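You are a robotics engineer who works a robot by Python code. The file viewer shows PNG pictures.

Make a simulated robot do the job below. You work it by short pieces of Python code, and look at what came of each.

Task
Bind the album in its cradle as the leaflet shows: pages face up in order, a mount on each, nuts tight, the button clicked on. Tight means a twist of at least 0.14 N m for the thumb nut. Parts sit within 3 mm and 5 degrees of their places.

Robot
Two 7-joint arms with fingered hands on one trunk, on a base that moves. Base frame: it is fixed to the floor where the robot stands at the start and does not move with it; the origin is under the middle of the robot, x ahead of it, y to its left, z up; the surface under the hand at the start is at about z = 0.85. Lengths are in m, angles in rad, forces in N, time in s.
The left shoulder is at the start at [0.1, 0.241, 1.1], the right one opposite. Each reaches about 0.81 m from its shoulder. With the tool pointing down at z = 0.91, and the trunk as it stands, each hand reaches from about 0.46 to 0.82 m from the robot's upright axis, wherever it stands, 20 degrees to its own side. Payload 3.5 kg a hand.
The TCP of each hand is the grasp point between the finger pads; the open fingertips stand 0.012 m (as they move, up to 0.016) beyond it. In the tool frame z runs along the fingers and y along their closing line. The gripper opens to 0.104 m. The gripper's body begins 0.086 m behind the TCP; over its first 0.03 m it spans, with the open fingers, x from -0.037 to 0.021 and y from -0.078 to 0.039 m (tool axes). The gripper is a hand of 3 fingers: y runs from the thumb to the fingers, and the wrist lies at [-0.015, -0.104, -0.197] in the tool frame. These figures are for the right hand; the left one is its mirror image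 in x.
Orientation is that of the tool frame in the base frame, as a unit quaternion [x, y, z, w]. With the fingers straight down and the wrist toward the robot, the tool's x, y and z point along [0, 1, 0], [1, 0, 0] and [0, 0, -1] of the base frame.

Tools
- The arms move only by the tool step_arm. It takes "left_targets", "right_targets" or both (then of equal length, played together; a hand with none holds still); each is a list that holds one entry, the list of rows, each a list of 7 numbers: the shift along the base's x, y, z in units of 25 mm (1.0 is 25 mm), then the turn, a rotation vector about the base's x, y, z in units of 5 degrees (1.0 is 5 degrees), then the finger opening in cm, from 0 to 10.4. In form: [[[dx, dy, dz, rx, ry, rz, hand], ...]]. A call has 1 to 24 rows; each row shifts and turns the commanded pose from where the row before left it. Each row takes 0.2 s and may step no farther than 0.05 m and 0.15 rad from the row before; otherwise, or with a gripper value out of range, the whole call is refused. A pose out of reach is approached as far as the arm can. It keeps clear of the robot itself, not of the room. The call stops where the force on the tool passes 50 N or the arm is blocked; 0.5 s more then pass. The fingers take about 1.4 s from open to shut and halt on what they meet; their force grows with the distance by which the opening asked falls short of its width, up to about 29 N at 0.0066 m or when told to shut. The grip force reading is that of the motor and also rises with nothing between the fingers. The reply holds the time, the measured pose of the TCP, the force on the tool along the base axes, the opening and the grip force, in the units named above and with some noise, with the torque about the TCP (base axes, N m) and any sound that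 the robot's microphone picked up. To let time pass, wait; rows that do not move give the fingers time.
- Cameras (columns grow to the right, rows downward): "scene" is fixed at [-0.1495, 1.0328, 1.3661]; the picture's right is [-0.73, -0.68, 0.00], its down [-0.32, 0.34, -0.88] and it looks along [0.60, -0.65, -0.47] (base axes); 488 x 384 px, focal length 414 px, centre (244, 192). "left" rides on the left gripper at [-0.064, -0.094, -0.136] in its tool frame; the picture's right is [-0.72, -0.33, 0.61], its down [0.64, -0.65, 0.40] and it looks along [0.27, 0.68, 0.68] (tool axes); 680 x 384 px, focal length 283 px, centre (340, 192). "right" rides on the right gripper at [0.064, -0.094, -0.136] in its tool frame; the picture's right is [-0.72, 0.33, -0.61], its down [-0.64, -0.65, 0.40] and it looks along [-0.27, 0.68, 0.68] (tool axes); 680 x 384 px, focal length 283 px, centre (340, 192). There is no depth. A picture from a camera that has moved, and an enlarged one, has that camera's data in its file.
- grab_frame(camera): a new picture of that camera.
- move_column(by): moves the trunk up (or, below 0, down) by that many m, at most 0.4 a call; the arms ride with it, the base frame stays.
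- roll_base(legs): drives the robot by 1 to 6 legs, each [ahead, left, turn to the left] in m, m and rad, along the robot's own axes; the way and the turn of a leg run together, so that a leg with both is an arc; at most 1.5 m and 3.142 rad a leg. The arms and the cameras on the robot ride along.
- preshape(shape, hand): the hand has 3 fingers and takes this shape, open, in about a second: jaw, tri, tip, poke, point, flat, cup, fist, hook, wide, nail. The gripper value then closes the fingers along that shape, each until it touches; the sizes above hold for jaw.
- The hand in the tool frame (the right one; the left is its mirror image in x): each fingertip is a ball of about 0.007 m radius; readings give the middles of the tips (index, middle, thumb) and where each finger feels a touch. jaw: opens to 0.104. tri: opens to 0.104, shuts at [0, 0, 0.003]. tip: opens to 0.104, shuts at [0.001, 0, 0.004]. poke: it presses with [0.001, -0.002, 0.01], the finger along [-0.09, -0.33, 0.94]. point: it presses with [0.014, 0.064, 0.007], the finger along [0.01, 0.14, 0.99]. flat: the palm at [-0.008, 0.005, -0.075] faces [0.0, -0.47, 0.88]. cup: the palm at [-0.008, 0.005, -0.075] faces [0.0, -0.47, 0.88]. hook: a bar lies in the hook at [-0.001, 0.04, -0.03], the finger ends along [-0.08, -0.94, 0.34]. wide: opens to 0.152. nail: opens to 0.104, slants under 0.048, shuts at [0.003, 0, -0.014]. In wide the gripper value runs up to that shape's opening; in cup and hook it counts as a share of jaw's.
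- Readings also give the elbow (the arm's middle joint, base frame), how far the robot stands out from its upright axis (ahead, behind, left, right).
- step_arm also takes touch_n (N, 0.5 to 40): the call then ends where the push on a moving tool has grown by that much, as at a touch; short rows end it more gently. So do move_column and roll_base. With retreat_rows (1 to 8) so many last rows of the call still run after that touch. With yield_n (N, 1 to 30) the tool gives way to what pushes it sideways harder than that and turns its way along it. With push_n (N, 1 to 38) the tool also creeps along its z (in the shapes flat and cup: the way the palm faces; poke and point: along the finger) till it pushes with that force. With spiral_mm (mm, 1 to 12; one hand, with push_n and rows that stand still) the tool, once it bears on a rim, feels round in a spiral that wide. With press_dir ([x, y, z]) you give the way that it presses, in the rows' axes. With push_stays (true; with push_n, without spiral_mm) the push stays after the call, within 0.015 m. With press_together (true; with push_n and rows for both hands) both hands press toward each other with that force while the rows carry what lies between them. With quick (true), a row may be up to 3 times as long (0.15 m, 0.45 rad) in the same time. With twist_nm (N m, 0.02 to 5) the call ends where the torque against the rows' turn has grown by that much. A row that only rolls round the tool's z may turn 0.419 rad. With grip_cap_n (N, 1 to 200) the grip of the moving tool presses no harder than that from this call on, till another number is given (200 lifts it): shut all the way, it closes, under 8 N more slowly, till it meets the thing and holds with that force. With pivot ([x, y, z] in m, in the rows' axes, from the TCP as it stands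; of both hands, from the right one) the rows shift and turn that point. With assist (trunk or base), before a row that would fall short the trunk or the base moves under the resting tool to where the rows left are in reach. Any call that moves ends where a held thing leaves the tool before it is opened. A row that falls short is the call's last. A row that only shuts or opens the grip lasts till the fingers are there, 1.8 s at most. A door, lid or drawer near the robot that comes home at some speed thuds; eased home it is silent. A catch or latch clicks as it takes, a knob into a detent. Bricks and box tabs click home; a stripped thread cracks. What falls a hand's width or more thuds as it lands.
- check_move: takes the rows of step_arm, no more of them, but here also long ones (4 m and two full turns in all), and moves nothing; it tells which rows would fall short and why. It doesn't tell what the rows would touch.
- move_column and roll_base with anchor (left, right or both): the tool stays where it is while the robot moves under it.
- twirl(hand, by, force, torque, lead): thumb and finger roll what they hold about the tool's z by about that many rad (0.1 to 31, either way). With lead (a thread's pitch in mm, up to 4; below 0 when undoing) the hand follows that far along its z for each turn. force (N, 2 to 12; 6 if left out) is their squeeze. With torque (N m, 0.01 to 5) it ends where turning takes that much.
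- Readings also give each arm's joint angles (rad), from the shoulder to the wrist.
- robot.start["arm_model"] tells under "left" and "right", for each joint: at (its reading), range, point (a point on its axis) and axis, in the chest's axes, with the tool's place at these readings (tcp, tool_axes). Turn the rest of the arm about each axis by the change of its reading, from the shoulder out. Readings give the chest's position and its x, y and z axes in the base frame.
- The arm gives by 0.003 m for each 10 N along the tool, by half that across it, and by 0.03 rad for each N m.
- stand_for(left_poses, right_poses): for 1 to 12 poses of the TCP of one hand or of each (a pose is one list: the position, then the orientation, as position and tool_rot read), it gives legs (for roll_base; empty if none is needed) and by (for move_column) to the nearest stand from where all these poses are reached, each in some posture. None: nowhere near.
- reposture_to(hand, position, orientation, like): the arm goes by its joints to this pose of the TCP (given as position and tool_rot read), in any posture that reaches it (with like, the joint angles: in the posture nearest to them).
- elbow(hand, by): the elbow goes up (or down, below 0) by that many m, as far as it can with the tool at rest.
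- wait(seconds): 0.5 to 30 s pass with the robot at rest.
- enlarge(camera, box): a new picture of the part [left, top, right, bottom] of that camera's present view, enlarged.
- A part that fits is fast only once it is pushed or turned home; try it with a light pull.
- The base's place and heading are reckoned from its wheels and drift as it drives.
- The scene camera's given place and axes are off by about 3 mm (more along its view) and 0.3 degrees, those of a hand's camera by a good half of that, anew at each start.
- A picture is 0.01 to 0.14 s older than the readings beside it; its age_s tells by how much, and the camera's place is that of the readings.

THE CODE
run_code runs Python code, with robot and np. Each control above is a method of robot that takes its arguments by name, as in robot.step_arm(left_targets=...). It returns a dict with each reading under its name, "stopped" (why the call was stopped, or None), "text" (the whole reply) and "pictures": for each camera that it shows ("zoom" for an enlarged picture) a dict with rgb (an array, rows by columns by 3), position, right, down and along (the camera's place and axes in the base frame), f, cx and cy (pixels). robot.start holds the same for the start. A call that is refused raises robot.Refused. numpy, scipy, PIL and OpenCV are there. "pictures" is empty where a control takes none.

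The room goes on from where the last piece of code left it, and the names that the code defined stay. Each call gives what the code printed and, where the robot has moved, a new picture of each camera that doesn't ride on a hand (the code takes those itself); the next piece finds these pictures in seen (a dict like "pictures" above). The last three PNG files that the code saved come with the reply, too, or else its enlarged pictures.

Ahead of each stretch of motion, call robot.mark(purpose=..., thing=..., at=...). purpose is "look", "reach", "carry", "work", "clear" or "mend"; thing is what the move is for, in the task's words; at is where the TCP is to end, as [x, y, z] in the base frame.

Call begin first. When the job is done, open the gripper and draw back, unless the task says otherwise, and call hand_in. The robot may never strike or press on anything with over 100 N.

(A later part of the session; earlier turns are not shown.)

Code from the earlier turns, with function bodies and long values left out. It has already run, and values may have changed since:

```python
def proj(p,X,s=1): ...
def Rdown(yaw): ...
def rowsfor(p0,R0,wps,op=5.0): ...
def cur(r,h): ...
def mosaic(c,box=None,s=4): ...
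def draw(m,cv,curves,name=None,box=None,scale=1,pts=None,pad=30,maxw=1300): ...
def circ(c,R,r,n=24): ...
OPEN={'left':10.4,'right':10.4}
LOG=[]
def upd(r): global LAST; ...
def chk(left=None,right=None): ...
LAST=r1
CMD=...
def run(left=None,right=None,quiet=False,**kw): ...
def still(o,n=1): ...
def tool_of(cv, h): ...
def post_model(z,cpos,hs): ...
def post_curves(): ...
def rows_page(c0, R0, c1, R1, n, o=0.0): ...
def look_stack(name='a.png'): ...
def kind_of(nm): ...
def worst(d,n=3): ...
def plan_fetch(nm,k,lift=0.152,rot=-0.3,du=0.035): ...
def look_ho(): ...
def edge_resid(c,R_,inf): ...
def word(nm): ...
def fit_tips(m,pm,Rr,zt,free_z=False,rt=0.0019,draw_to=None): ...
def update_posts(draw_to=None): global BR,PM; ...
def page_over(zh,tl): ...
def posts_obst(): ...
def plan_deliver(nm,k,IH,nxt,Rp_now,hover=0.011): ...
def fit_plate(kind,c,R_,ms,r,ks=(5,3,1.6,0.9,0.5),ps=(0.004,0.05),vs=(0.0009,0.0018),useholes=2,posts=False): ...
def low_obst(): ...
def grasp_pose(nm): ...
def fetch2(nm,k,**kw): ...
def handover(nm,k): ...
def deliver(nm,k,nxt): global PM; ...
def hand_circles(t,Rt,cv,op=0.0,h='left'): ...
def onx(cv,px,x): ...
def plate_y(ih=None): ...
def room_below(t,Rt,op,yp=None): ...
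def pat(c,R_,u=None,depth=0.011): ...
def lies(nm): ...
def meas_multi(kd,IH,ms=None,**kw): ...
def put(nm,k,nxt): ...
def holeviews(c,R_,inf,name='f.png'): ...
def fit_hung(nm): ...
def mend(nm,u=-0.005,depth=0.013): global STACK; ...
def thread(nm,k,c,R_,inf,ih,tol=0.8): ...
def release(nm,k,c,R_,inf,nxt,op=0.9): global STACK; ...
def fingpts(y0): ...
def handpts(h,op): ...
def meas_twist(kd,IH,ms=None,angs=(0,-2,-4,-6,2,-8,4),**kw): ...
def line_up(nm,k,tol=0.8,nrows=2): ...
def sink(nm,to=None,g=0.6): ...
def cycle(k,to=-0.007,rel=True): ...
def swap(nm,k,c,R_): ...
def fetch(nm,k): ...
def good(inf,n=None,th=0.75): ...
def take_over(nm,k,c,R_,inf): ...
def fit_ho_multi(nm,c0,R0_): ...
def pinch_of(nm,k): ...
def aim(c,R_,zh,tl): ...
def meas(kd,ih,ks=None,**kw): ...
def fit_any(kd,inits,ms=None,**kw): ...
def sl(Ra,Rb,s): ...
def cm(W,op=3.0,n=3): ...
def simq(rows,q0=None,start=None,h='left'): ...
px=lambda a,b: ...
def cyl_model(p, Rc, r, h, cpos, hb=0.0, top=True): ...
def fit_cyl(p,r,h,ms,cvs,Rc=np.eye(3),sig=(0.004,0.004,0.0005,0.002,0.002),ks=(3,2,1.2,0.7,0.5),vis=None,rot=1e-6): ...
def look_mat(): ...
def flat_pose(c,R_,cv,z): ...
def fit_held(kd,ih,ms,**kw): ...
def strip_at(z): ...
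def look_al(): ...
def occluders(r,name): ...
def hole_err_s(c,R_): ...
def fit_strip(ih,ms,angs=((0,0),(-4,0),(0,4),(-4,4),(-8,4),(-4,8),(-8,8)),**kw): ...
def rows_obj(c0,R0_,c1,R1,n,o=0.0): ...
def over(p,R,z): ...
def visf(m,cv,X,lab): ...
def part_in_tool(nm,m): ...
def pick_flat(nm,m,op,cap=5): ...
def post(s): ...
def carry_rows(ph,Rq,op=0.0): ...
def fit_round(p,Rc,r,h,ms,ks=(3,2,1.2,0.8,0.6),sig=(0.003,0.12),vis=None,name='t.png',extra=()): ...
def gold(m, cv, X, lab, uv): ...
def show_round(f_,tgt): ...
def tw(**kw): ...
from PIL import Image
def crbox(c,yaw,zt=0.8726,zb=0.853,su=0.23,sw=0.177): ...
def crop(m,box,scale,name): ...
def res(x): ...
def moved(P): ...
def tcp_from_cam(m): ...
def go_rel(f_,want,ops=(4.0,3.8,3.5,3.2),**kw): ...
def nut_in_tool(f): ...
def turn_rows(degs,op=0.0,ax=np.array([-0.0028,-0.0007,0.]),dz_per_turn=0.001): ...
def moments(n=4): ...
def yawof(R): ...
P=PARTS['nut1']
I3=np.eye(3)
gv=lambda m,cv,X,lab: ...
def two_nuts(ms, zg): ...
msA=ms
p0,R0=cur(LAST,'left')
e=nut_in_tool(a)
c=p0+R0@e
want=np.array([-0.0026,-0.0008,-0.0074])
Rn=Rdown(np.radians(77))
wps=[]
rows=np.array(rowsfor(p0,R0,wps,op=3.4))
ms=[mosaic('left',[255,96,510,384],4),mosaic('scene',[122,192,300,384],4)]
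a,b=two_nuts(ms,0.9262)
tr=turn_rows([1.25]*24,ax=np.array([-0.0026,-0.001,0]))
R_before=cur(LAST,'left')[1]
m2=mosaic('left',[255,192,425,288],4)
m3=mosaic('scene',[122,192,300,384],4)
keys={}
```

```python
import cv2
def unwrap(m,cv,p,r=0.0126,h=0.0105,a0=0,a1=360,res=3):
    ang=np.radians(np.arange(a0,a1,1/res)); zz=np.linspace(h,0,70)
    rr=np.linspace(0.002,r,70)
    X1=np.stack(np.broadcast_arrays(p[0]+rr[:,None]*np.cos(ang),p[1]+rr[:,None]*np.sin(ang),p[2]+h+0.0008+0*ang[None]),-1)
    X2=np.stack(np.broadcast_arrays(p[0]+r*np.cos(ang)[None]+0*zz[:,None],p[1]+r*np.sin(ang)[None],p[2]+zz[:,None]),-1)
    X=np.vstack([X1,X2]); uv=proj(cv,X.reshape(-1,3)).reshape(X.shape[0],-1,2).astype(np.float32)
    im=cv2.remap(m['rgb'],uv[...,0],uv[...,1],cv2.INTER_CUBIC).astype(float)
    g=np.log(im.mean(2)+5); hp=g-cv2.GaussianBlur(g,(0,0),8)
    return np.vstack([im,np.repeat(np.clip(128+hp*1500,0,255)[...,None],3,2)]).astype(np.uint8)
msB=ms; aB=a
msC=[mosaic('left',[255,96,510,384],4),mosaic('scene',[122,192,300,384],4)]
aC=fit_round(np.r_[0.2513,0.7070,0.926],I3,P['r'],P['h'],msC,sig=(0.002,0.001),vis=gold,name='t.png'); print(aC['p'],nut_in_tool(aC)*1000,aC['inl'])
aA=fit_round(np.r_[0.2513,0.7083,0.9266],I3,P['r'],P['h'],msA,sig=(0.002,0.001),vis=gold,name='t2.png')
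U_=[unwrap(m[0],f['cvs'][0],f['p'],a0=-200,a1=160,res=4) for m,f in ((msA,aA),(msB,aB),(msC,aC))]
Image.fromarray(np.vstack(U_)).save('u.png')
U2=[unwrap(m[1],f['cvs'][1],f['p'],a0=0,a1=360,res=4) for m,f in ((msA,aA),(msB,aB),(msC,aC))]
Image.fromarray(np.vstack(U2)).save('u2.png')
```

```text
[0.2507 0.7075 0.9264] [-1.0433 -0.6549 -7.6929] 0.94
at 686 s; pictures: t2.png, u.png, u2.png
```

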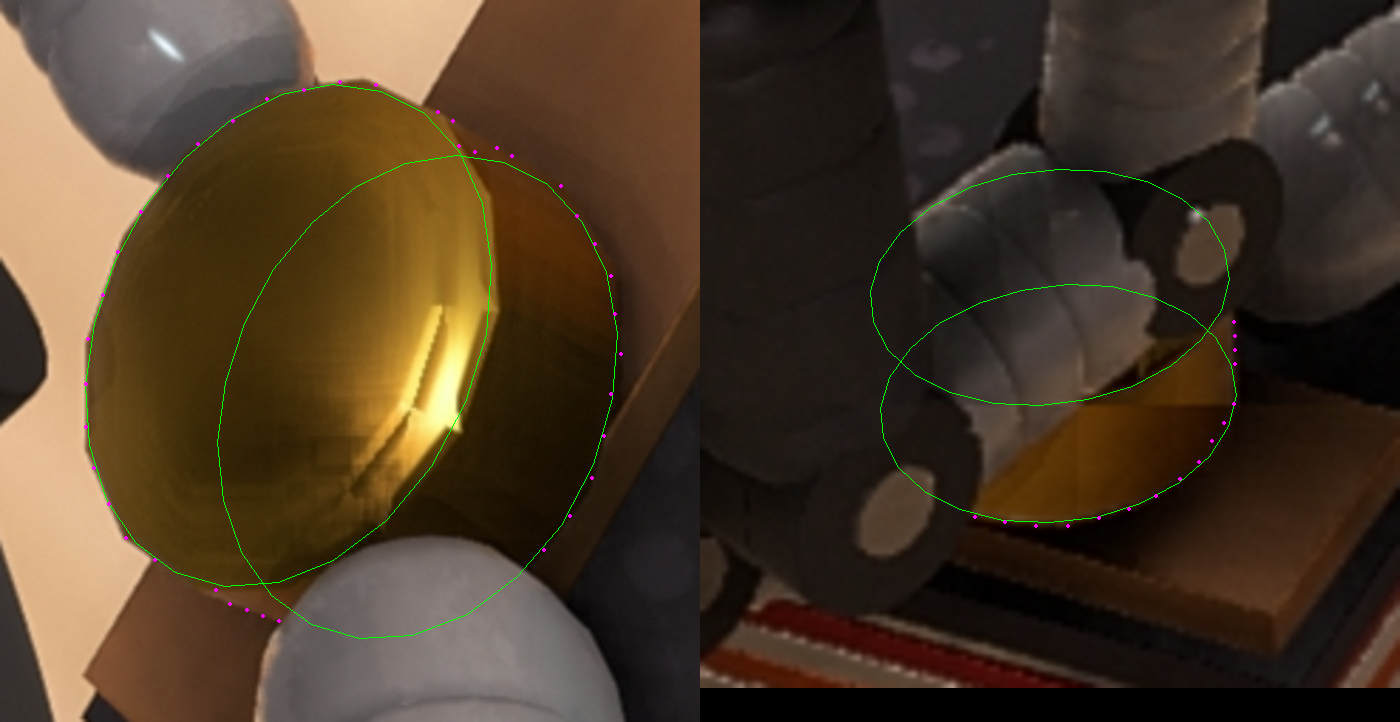

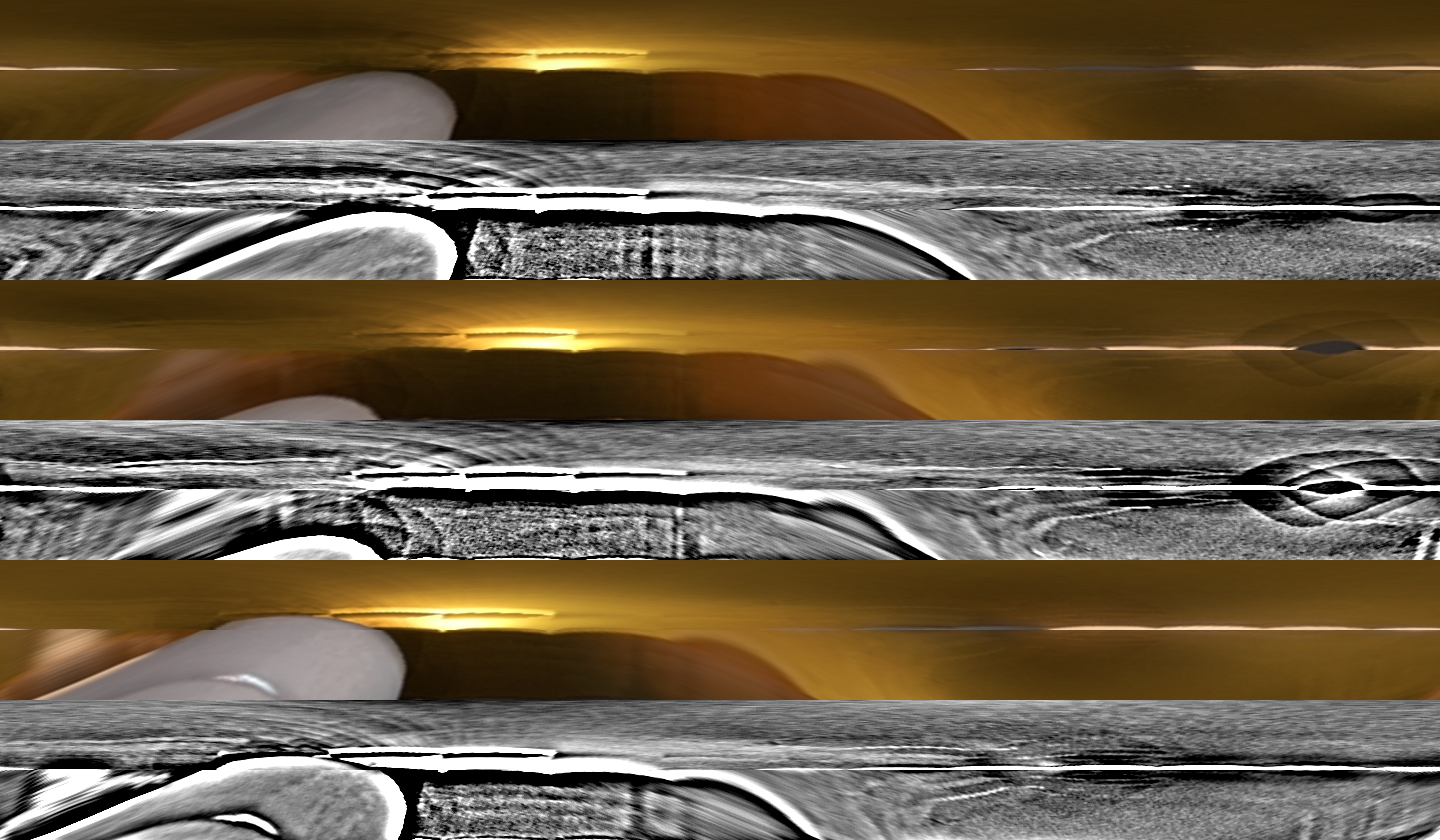

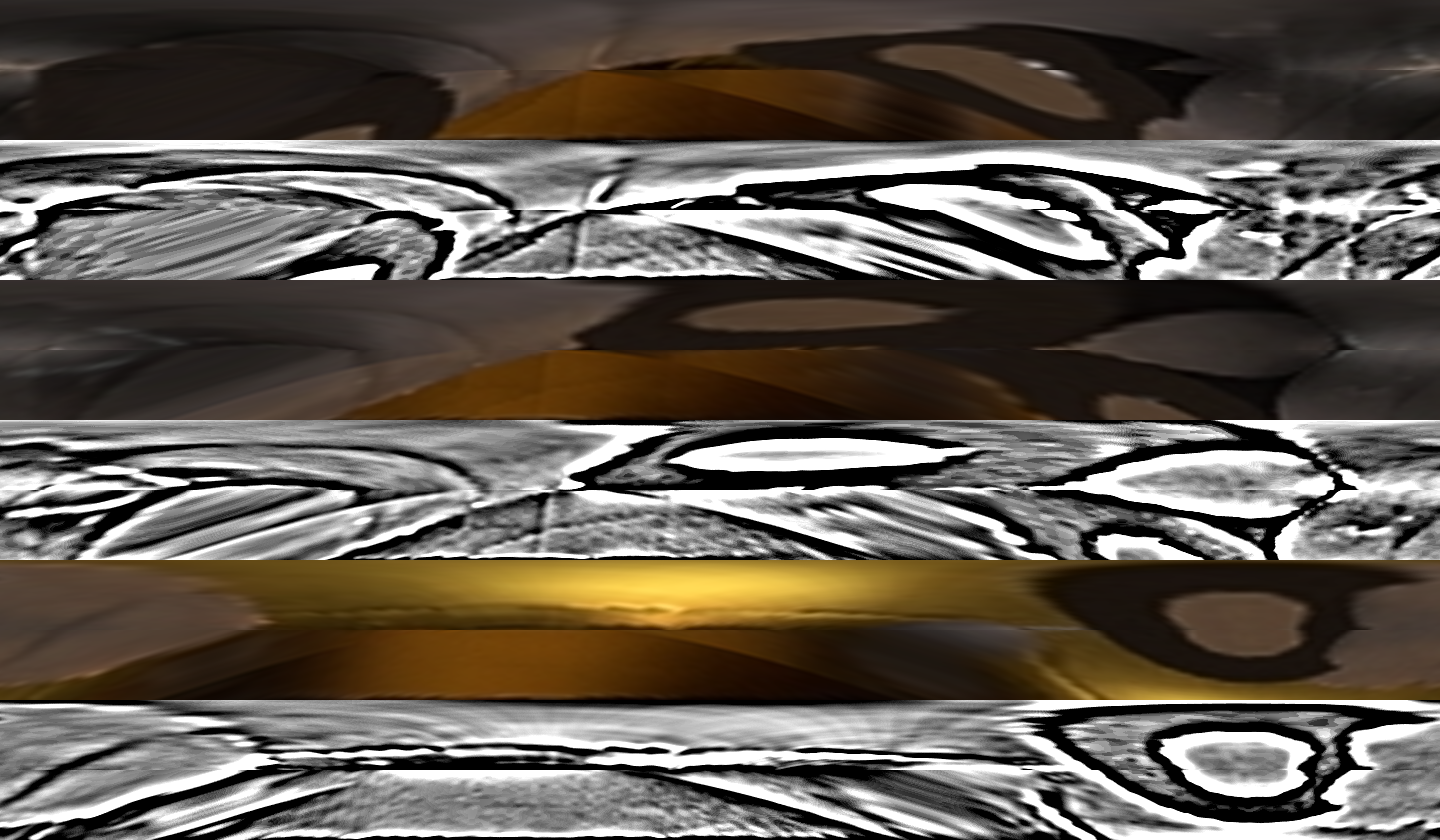

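```python
def ratchet(e,yaw_to,want=np.array([-0.0029,-0.0008,-0.0074]),op=3.4):
    p0,R0=CMD['left']; c=p0+R0@e
    Rn=Rdown(np.radians(yaw_to)); n=int(np.ceil(abs(yaw_to-yawof(R0))/8.0))+1
    w=np.r_[0.5,np.ones(n-2),0.5]; ss=np.cumsum(w)/w.sum(); wps=[]
    for i,s_ in enumerate(ss):
        Rr=sl(R0,Rn,s_); wps.append((c-Rr@(e+(want-e)*min(1,(i+1)/3)),Rr))
    return np.array(still(op,1)+list(rowsfor(p0,R0,wps,op=op)))
rows=ratchet(nut_in_tool(aC),107); print(rows.round(2)); print(chk(left=rows.tolist()))
r=run(left=rows.tolist())
ms=[mosaic('left',[255,96,510,384],4),mosaic('scene',[122,192,300,384],4)]
a=fit_round(aC['p'],I3,P['r'],P['h'],[ms[0],msC[1]],sig=(0.002,0.001),vis=gold,name='t.png'); print(a['p'],nut_in_tool(a)*1000,a['inl'])
Image.fromarray(np.vstack([unwrap(m[0],f['cvs'][0],f['p'],a0=-200,a1=160,res=4) for m,f in ((msC,aC),(ms,a))])).save('u.png')
Image.fromarray(ms[1]['rgb']).save('b.png')
```

```text
[[ 0.    0.    0.    0.    0.    0.    3.4 ]
 [-0.02  0.02  0.    0.    0.    0.75  3.4 ]
 [-0.03  0.01  0.    0.    0.    1.5   3.4 ]
 [-0.03  0.    0.    0.    0.    1.5   3.4 ]
 [-0.01 -0.01  0.    0.    0.    1.5   3.4 ]
 [-0.01 -0.01  0.    0.    0.    1.5   3.4 ]
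 [-0.01 -0.01  0.    0.    0.    1.5   3.4 ]
 [-0.   -0.02  0.    0.    0.    1.5   3.4 ]
 [-0.   -0.02  0.    0.    0.    1.5   3.4 ]
 [-0.   -0.01  0.    0.    0.    0.75  3.4 ]]
(10, 'every row is in reach')
  err left [-0.  -2.2 -1.4] [ 0.16 -0.32  0.14]
t=688.8 stopped=None
 left p=[0.2485, 0.7046, 0.9191] F=[-0.3, 0.2, 1.3] M=[0.01, -0.02, 0.0] op=0.0342 gf=0.1 q=[1.8, 1.55, -1.53, 2.14, -2.1, 1.97, -1.05]
   left joints allow a turn about the tool's z of=[1.571, 0.0] 
 left joints allow a turn about the tool's z of: [1.571, 0.0]
[0.2507 0.7074 0.9263] [-3.001  -1.0567 -7.2148] 0.83
at 689 s; pictures: scene, t.png, u.png, b.png
```

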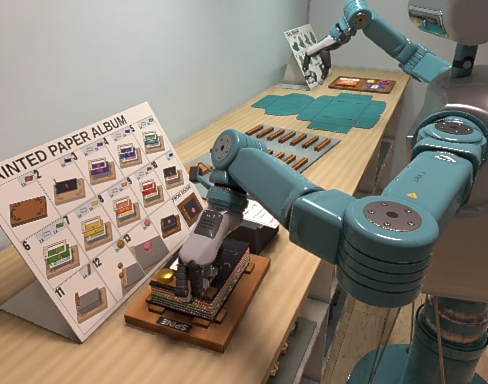

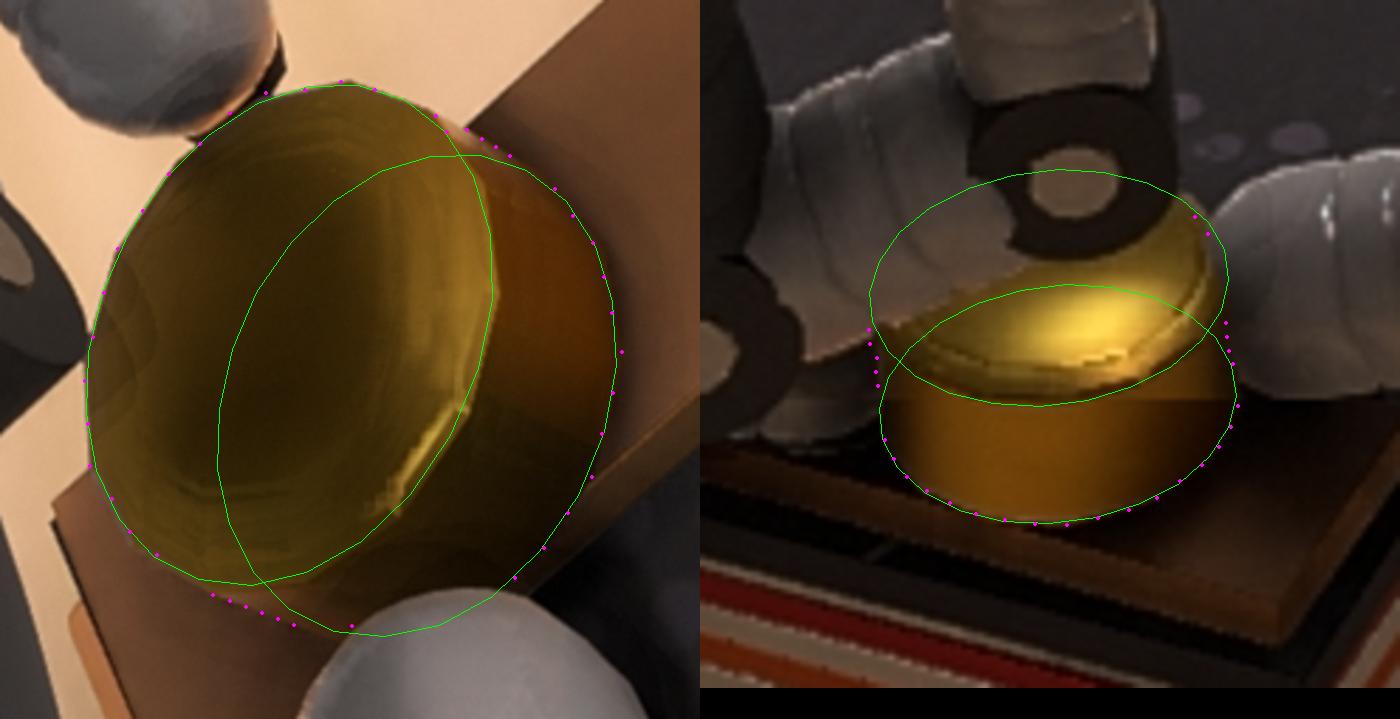

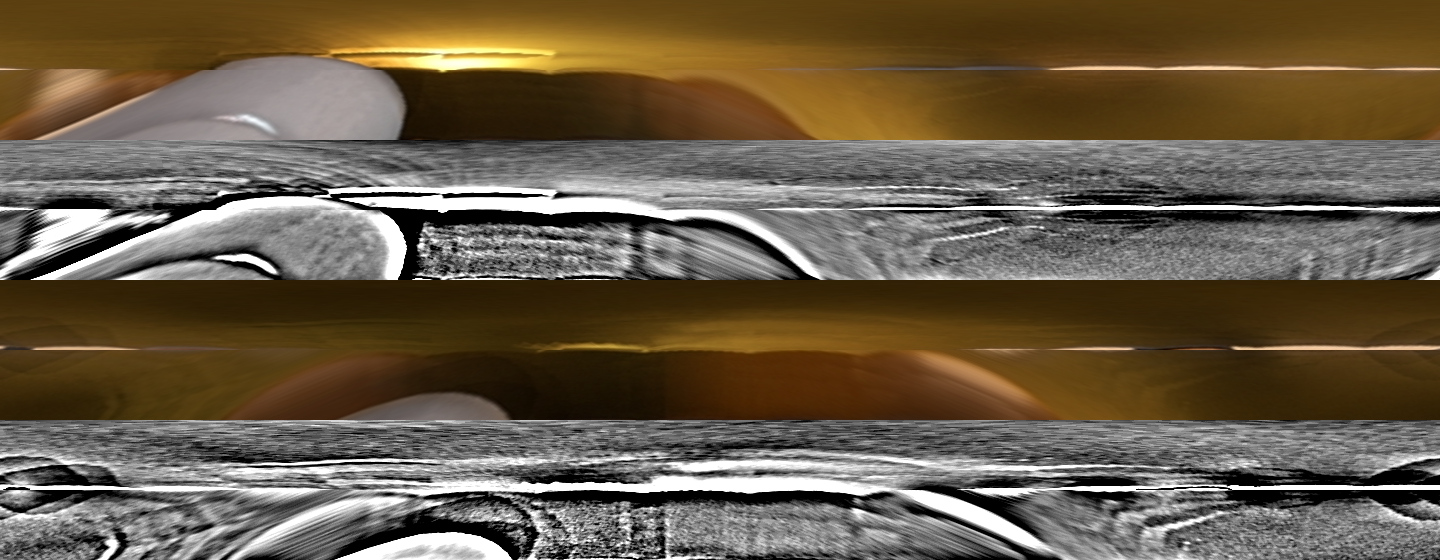

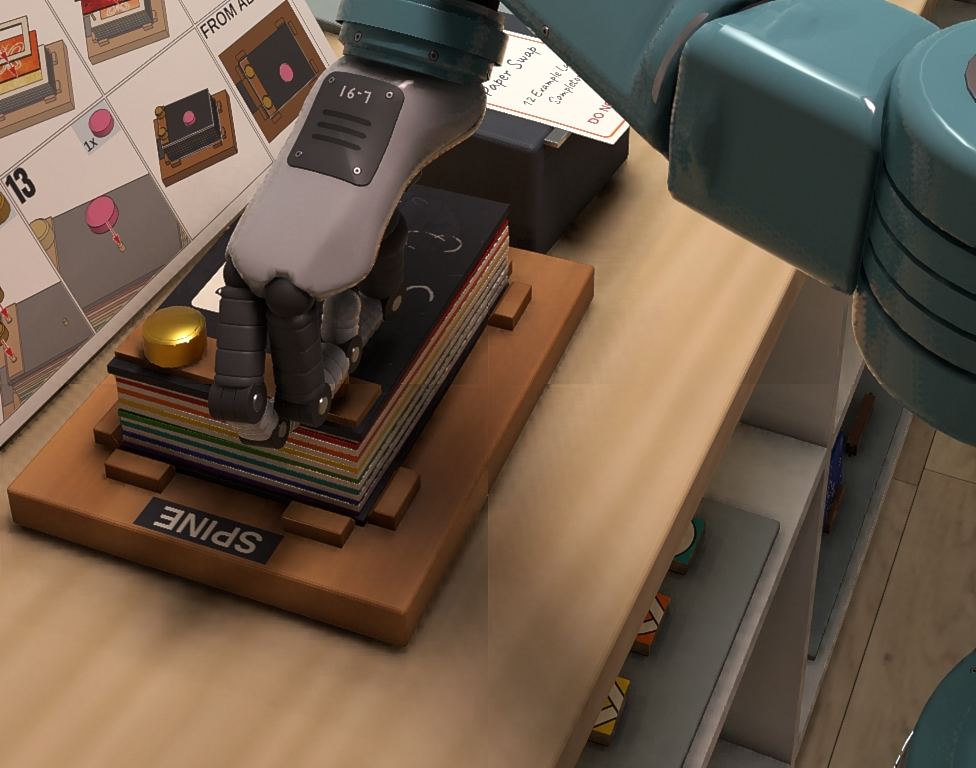

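```python
def zl(name=None):
    m=mosaic('left',[255,192,425,288],4); return m
r=run(left=still(0.0,1)+still(0.0,2),grip_cap_n=16,quiet=True)
print(LAST['left_fingertips'],LAST.get('left_touch'),LAST['left_finger_force'],LAST['left_opening'],LAST['left_moment'])
g0=zl()
tr=turn_rows([2.0]*7,ax=np.array([-0.0029,-0.001,0]),dz_per_turn=0.0013)
R_before=cur(LAST,'left')[1]
r=run(left=tr.tolist(),twist_nm=0.18)
print(LAST['left_fingertips'],LAST.get('left_touch'))
print(yawof(R_before),yawof(cur(LAST,'left')[1]))
g1=zl()
Image.fromarray(np.hstack([g0['rgb'][40:330,200:520],g1['rgb'][40:330,200:520]])).resize((1408,638),Image.BICUBIC).save('a.png')
```

```text
[[-0.002, 0.017, -0.0131], [0.0086, -0.0035, -0.0564], [-0.0019, -0.0184, -0.0153]] [[-0.0007, 0.0112, -0.0095], None, [-0.0028, -0.0143, -0.0127]] 16.4 0.0194 [0.05, 0.0, -0.06]
  err left [-2.5 -0.5 -0.7] [ 0.12 -0.34  0.09]
t=692.8 stopped=None
 left p=[0.2462, 0.707, 0.9197] F=[-1.5, 0.4, 0.0] M=[0.04, 0.01, 0.07] op=0.0179 gf=16.6 q=[1.79, 1.65, -1.52, 2.22, -2.16, 1.82, -1.28]
   left_touch=[[-0.0013, 0.011, -0.0102], None, [-0.002, -0.0129, -0.014]]
   left joints allow a turn about the tool's z of=[1.222, -0.349] 
 left joints allow a turn about the tool's z of: [1.222, -0.349]
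[[-0.0032, 0.0161, -0.0137], [0.0086, -0.0021, -0.0594], [-0.0026, -0.0177, -0.0148]] [[-0.0013, 0.011, -0.0102], None, [-0.002, -0.0129, -0.014]]
107.02171745131344 93.09353889255172
at 693 s; pictures: scene, a.png
```

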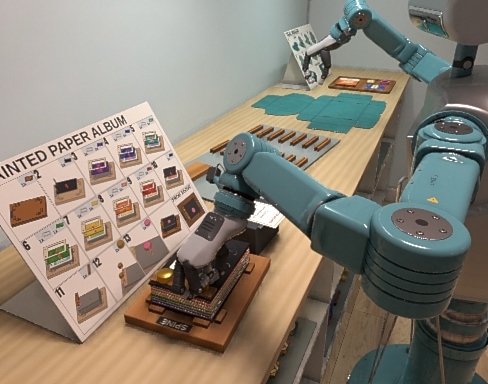

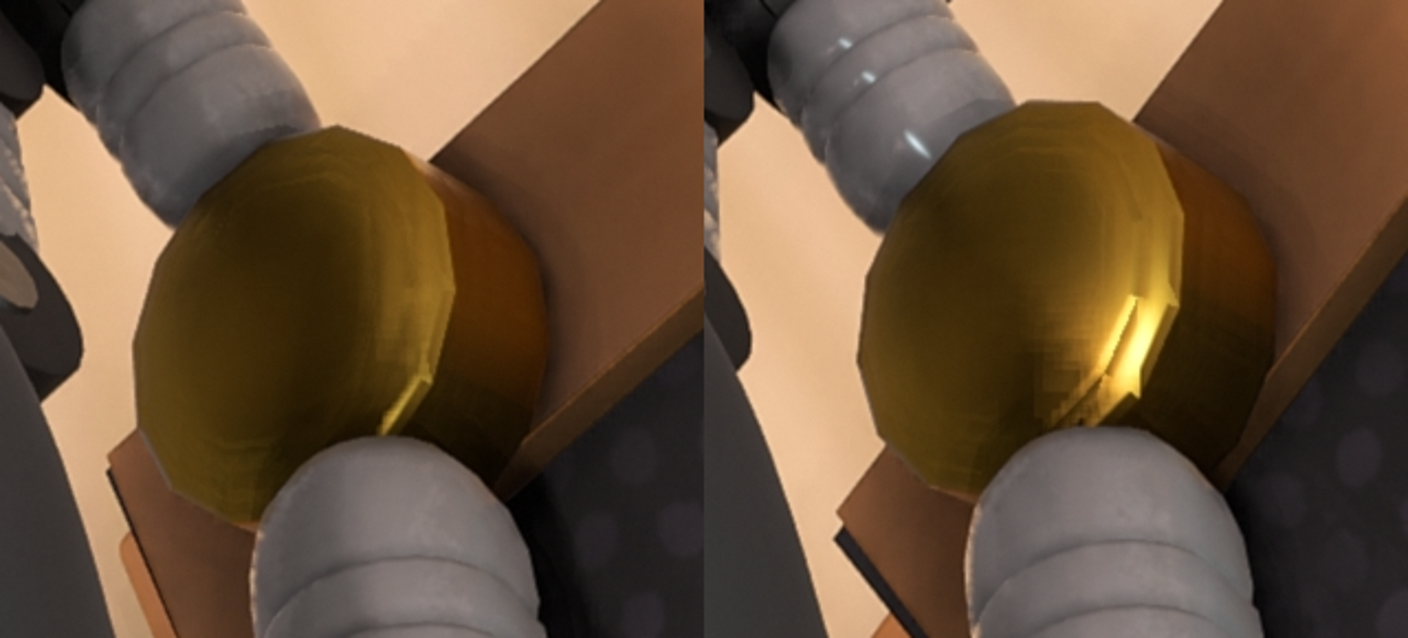

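```python
ms=[mosaic('left',[255,96,510,384],4),mosaic('scene',[122,192,300,384],4)]
a2=fit_round(aC['p'],I3,P['r'],P['h'],ms,sig=(0.002,0.001),vis=gold,name='t.png'); print(a2['p'],nut_in_tool(a2)*1000,a2['inl'])
b2=fit_round(np.r_[post(1)[:2],0.9262],I3,P['r'],P['h'],ms,sig=(0.002,0.001),vis=gold,name='t2.png'); print(b2['p'],b2['inl'])
Image.fromarray(np.vstack([unwrap(m,f['cvs'][0],f['p'],a0=-200,a1=160,res=4) for m,f in ((msC[0],aC),(ms[0],a2))])).save('u.png')
cvl=a2['cvs'][0]; tp,Rt=tool_of(cvl,'left'); curves=[]
for t_ in np.array(LAST['left_fingertips'])[[0,2]]:
    c=tp+Rt@t_; d=c-cvl['position']; d/=np.linalg.norm(d); a_=np.cross(d,[0,0,1]); a_/=np.linalg.norm(a_); b_=np.cross(d,a_)
    curves.append(circ(c,np.array([a_,b_,d]).T,0.007))
draw(ms[0],cvl,curves+[circ(a2['p'],I3,P['r'])],name='a.png',scale=3)
```

```text
[0.2518 0.7075 0.9265] [-5.5163 -0.7199 -7.154 ] 0.98
[0.3114 0.7304 0.9267] 0.89
at 693 s; pictures: t2.png, u.png, a.png
```

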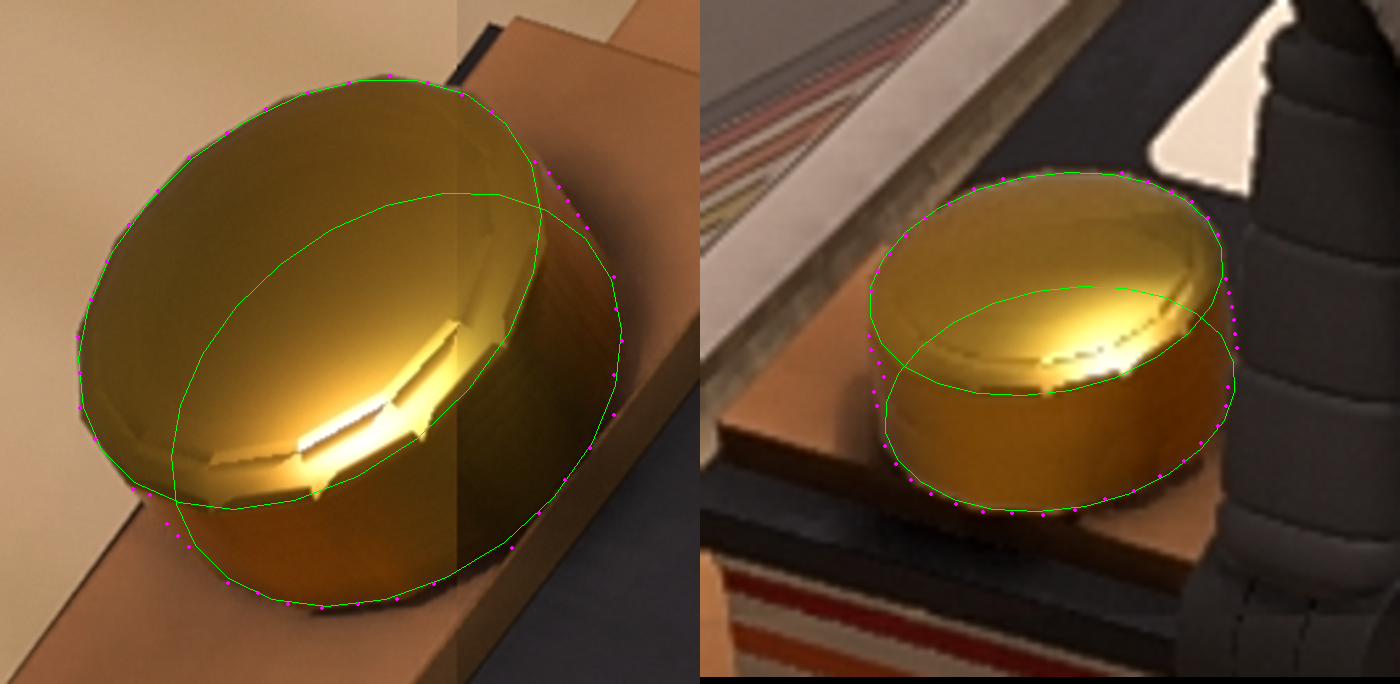

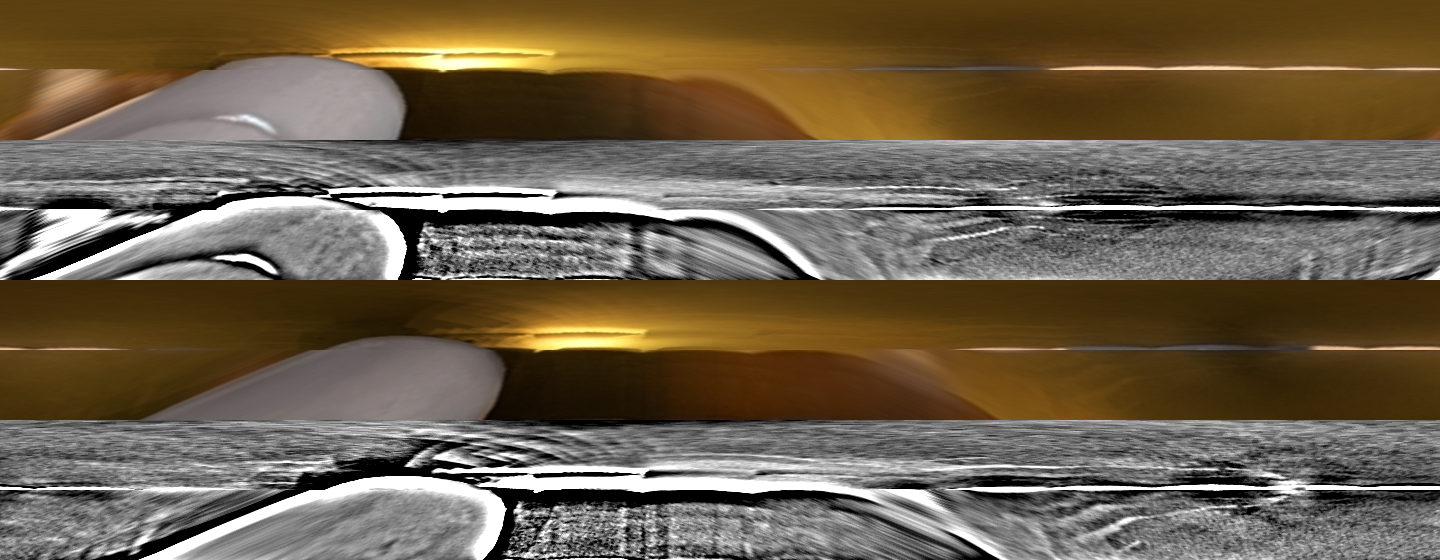

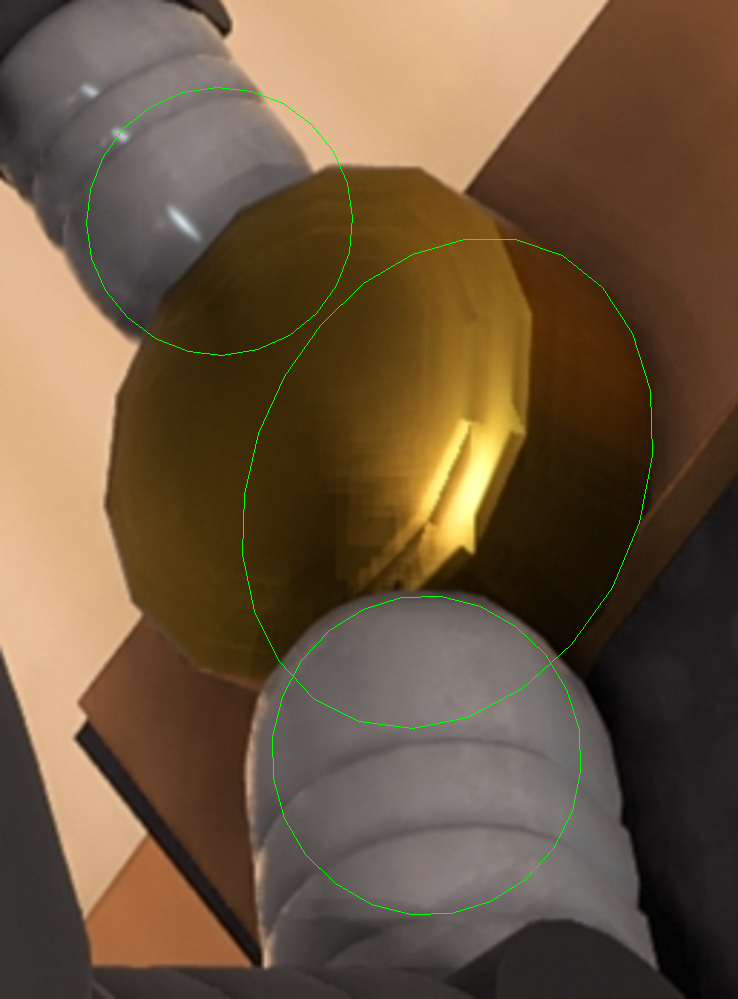

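```python
p0,R0=CMD['left']; e=nut_in_tool(a2); c=p0+R0@e
WJ=np.array([0.0022,0.0003,0.0107])
Rn=Rdown(np.radians(100)); pt=c-Rn@WJ; ph=pt+[0,0,0.007]
print(p0,pt)
wps=[(p0+[0,0,0.006],R0),(np.r_[(p0+0.2*(ph-p0))[:2],p0[2]+0.015],sl(R0,Rn,0.3)),(np.r_[(p0+0.7*(ph-p0))[:2],p0[2]+0.022],sl(R0,Rn,0.75)),(ph,Rn)]
rows=np.array(still(3.6,1)+list(rowsfor(p0,R0,wps,op=3.6))); print(rows.round(2))
robot.mark(purpose='mend',thing='second thumb nut',at=[float(v) for v in pt])
r=run(left=rows.tolist(),quiet=True)
r=upd(robot.preshape(shape='jaw',hand='left')); OPEN['left']=10.4
print(LAST['left_position'],LAST['left_fingertips'],LAST['left_opening'],LAST.get('left_touch'))
r=run(left=still(3.8,1))
print(LAST['left_fingertips'])
ms=[mosaic('left',[255,96,510,384],4),mosaic('scene',[122,192,300,384],4)]
a=fit_round(a2['p'],I3,P['r'],P['h'],ms,sig=(0.002,0.001),vis=gold,name='t.png'); print(a['p'],nut_in_tool(a)*1000,a['inl'])
Image.fromarray(ms[0]['rgb']).save('a.png'); Image.fromarray(ms[1]['rgb']).save('b.png')
```

```text
[0.2487 0.7075 0.9204] [0.2564 0.7071 0.9383]
[[ 0.    0.    0.    0.    0.    0.    3.6 ]
 [ 0.    0.    0.24  0.    0.    0.    3.6 ]
 [ 0.06 -0.    0.36  0.   -0.    0.42  3.6 ]
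 [ 0.16 -0.01  0.28  0.   -0.    0.63  3.6 ]
 [ 0.09 -0.    0.11  0.   -0.    0.35  3.6 ]]
[0.2543, 0.7058, 0.9453] [[-0.0064, 0.0566, 0.0026], [0.0108, 0.0516, 0.0042], [-0.0016, -0.058, 0.0018]] 0.0925 None
  err left [-2.1 -1.3  0. ] [ 0.13 -0.22  0.21]
t=698.0 stopped=None
 left p=[0.2543, 0.7058, 0.9453] F=[-0.1, 0.1, 0.3] M=[0.0, -0.02, -0.03] op=0.0382 gf=0.0 q=[1.82, 1.56, -1.46, 2.15, -2.1, 1.97, -1.2]
   left_mean force=[-0.06, 0.04, -0.01]
   left joints allow a turn about the tool's z of=[1.396, 0.0] 
 left joints allow a turn about the tool's z of: [1.396, 0.0]
[[-0.006, 0.025, 0.0037], [0.011, 0.0262, 0.004], [-0.0002, -0.0257, 0.0028]]
[0.2515 0.7077 0.927 ] [ 2.765   1.0176 18.5331] 0.9
at 698 s; pictures: scene, t.png, a.png, b.png
```

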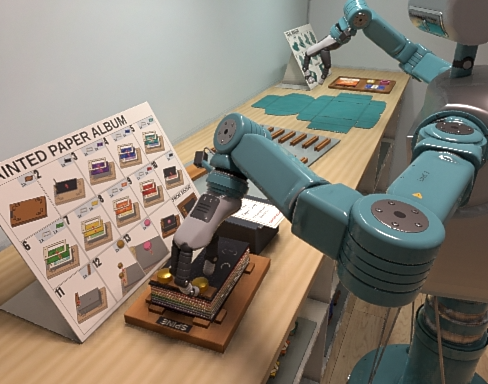

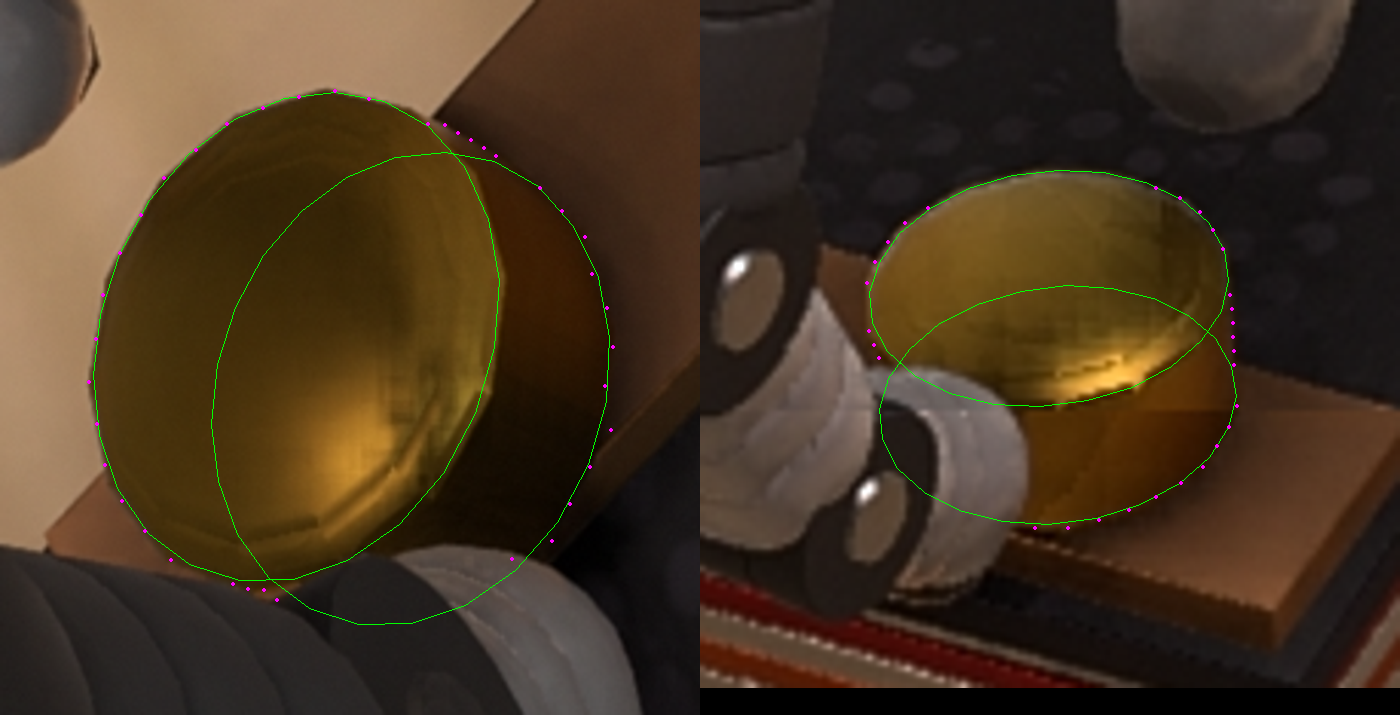

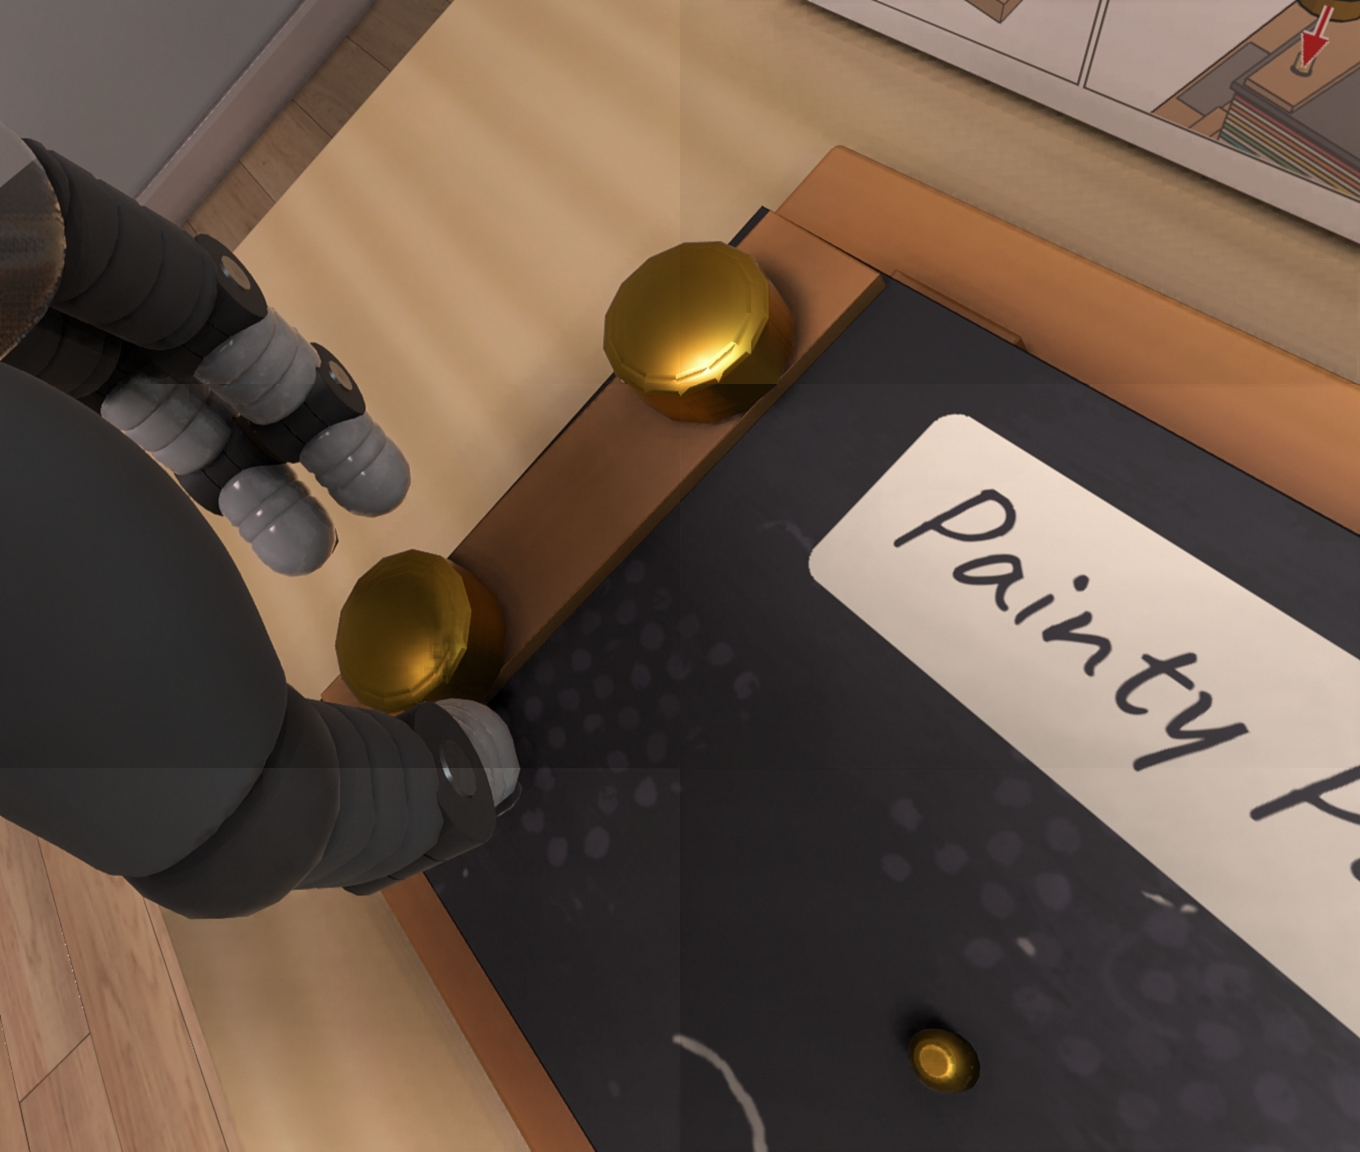

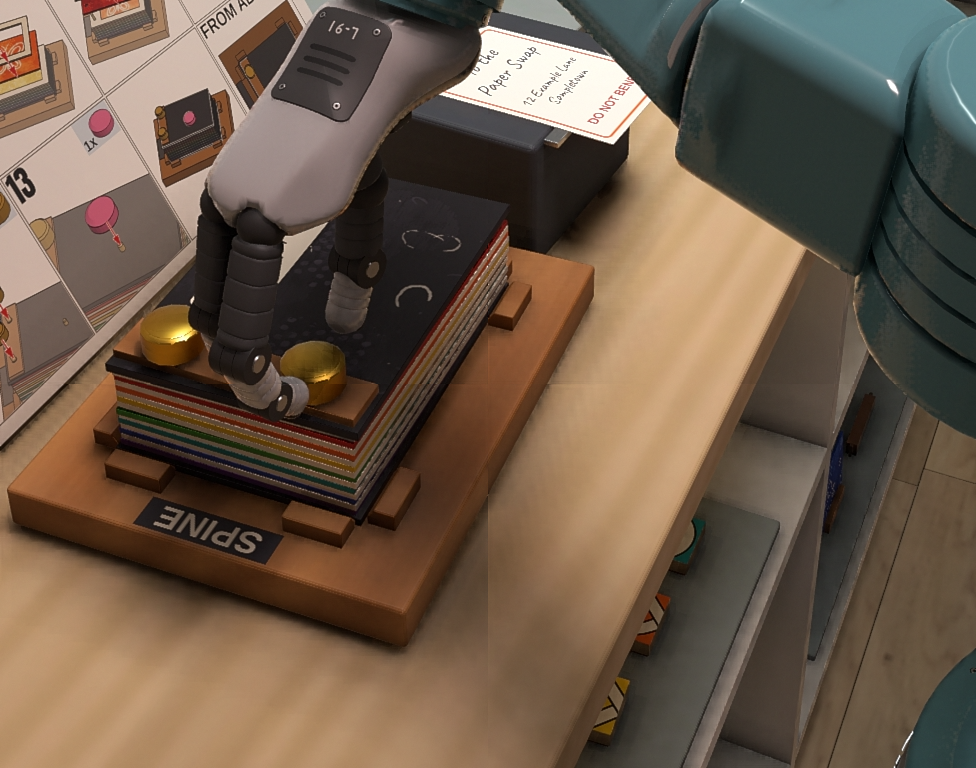

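```python
p0,R0=CMD['left']; d=R0@(nut_in_tool(a)-np.array([0.0022,0.0003,0.0102]))
rows=np.array(rowsfor(p0,R0,[(p0+d*[0.7,0.7,0.45],R0),(p0+d*[1,1,0.85],R0),(p0+d,R0)],op=3.4)); rows[:,6]=[3.6,3.3,3.0]
robot.mark(purpose='work',thing='second thumb nut',at=[float(v) for v in p0+d])
r=run(left=rows.tolist()+still(0.0,3),grip_cap_n=20)
print(LAST['left_fingertips'],LAST.get('left_touch'),LAST['left_finger_force'],LAST['left_opening'],LAST['left_moment'])
g0=mosaic('left',[255,192,425,288],4)
Image.fromarray(g0['rgb']).resize((1360,768),Image.BICUBIC).save('a.png')
```

```text
err left [-0.8 -1.  -1.5] [ 0.13 -0.22  0.21]
t=700.0 stopped=None
 left p=[0.2549, 0.7068, 0.9354] F=[-0.8, 0.2, 0.6] M=[-0.01, 0.02, -0.03] op=0.0217 gf=14.3 q=[1.8, 1.57, -1.47, 2.16, -2.11, 1.94, -1.19]
   left_mean force=[0.0, 0.38, 0.11]
   left_touch=[[-0.0046, 0.0118, 0.0027], [0.0088, 0.0114, 0.0028], [-0.0004, -0.0124, 0.002]]
   left joints allow a turn about the tool's z of=[1.396, 0.0] 
 left joints allow a turn about the tool's z of: [1.396, 0.0]
[[-0.006, 0.0168, 0.0023], [0.011, 0.0154, 0.0026], [0.0004, -0.0166, 0.0026]] [[-0.0046, 0.0118, 0.0027], [0.0088, 0.0114, 0.0028], [-0.0004, -0.0124, 0.002]] 14.3 0.0217 [-0.01, 0.02, -0.03]
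at 700 s; pictures: scene, a.png
```

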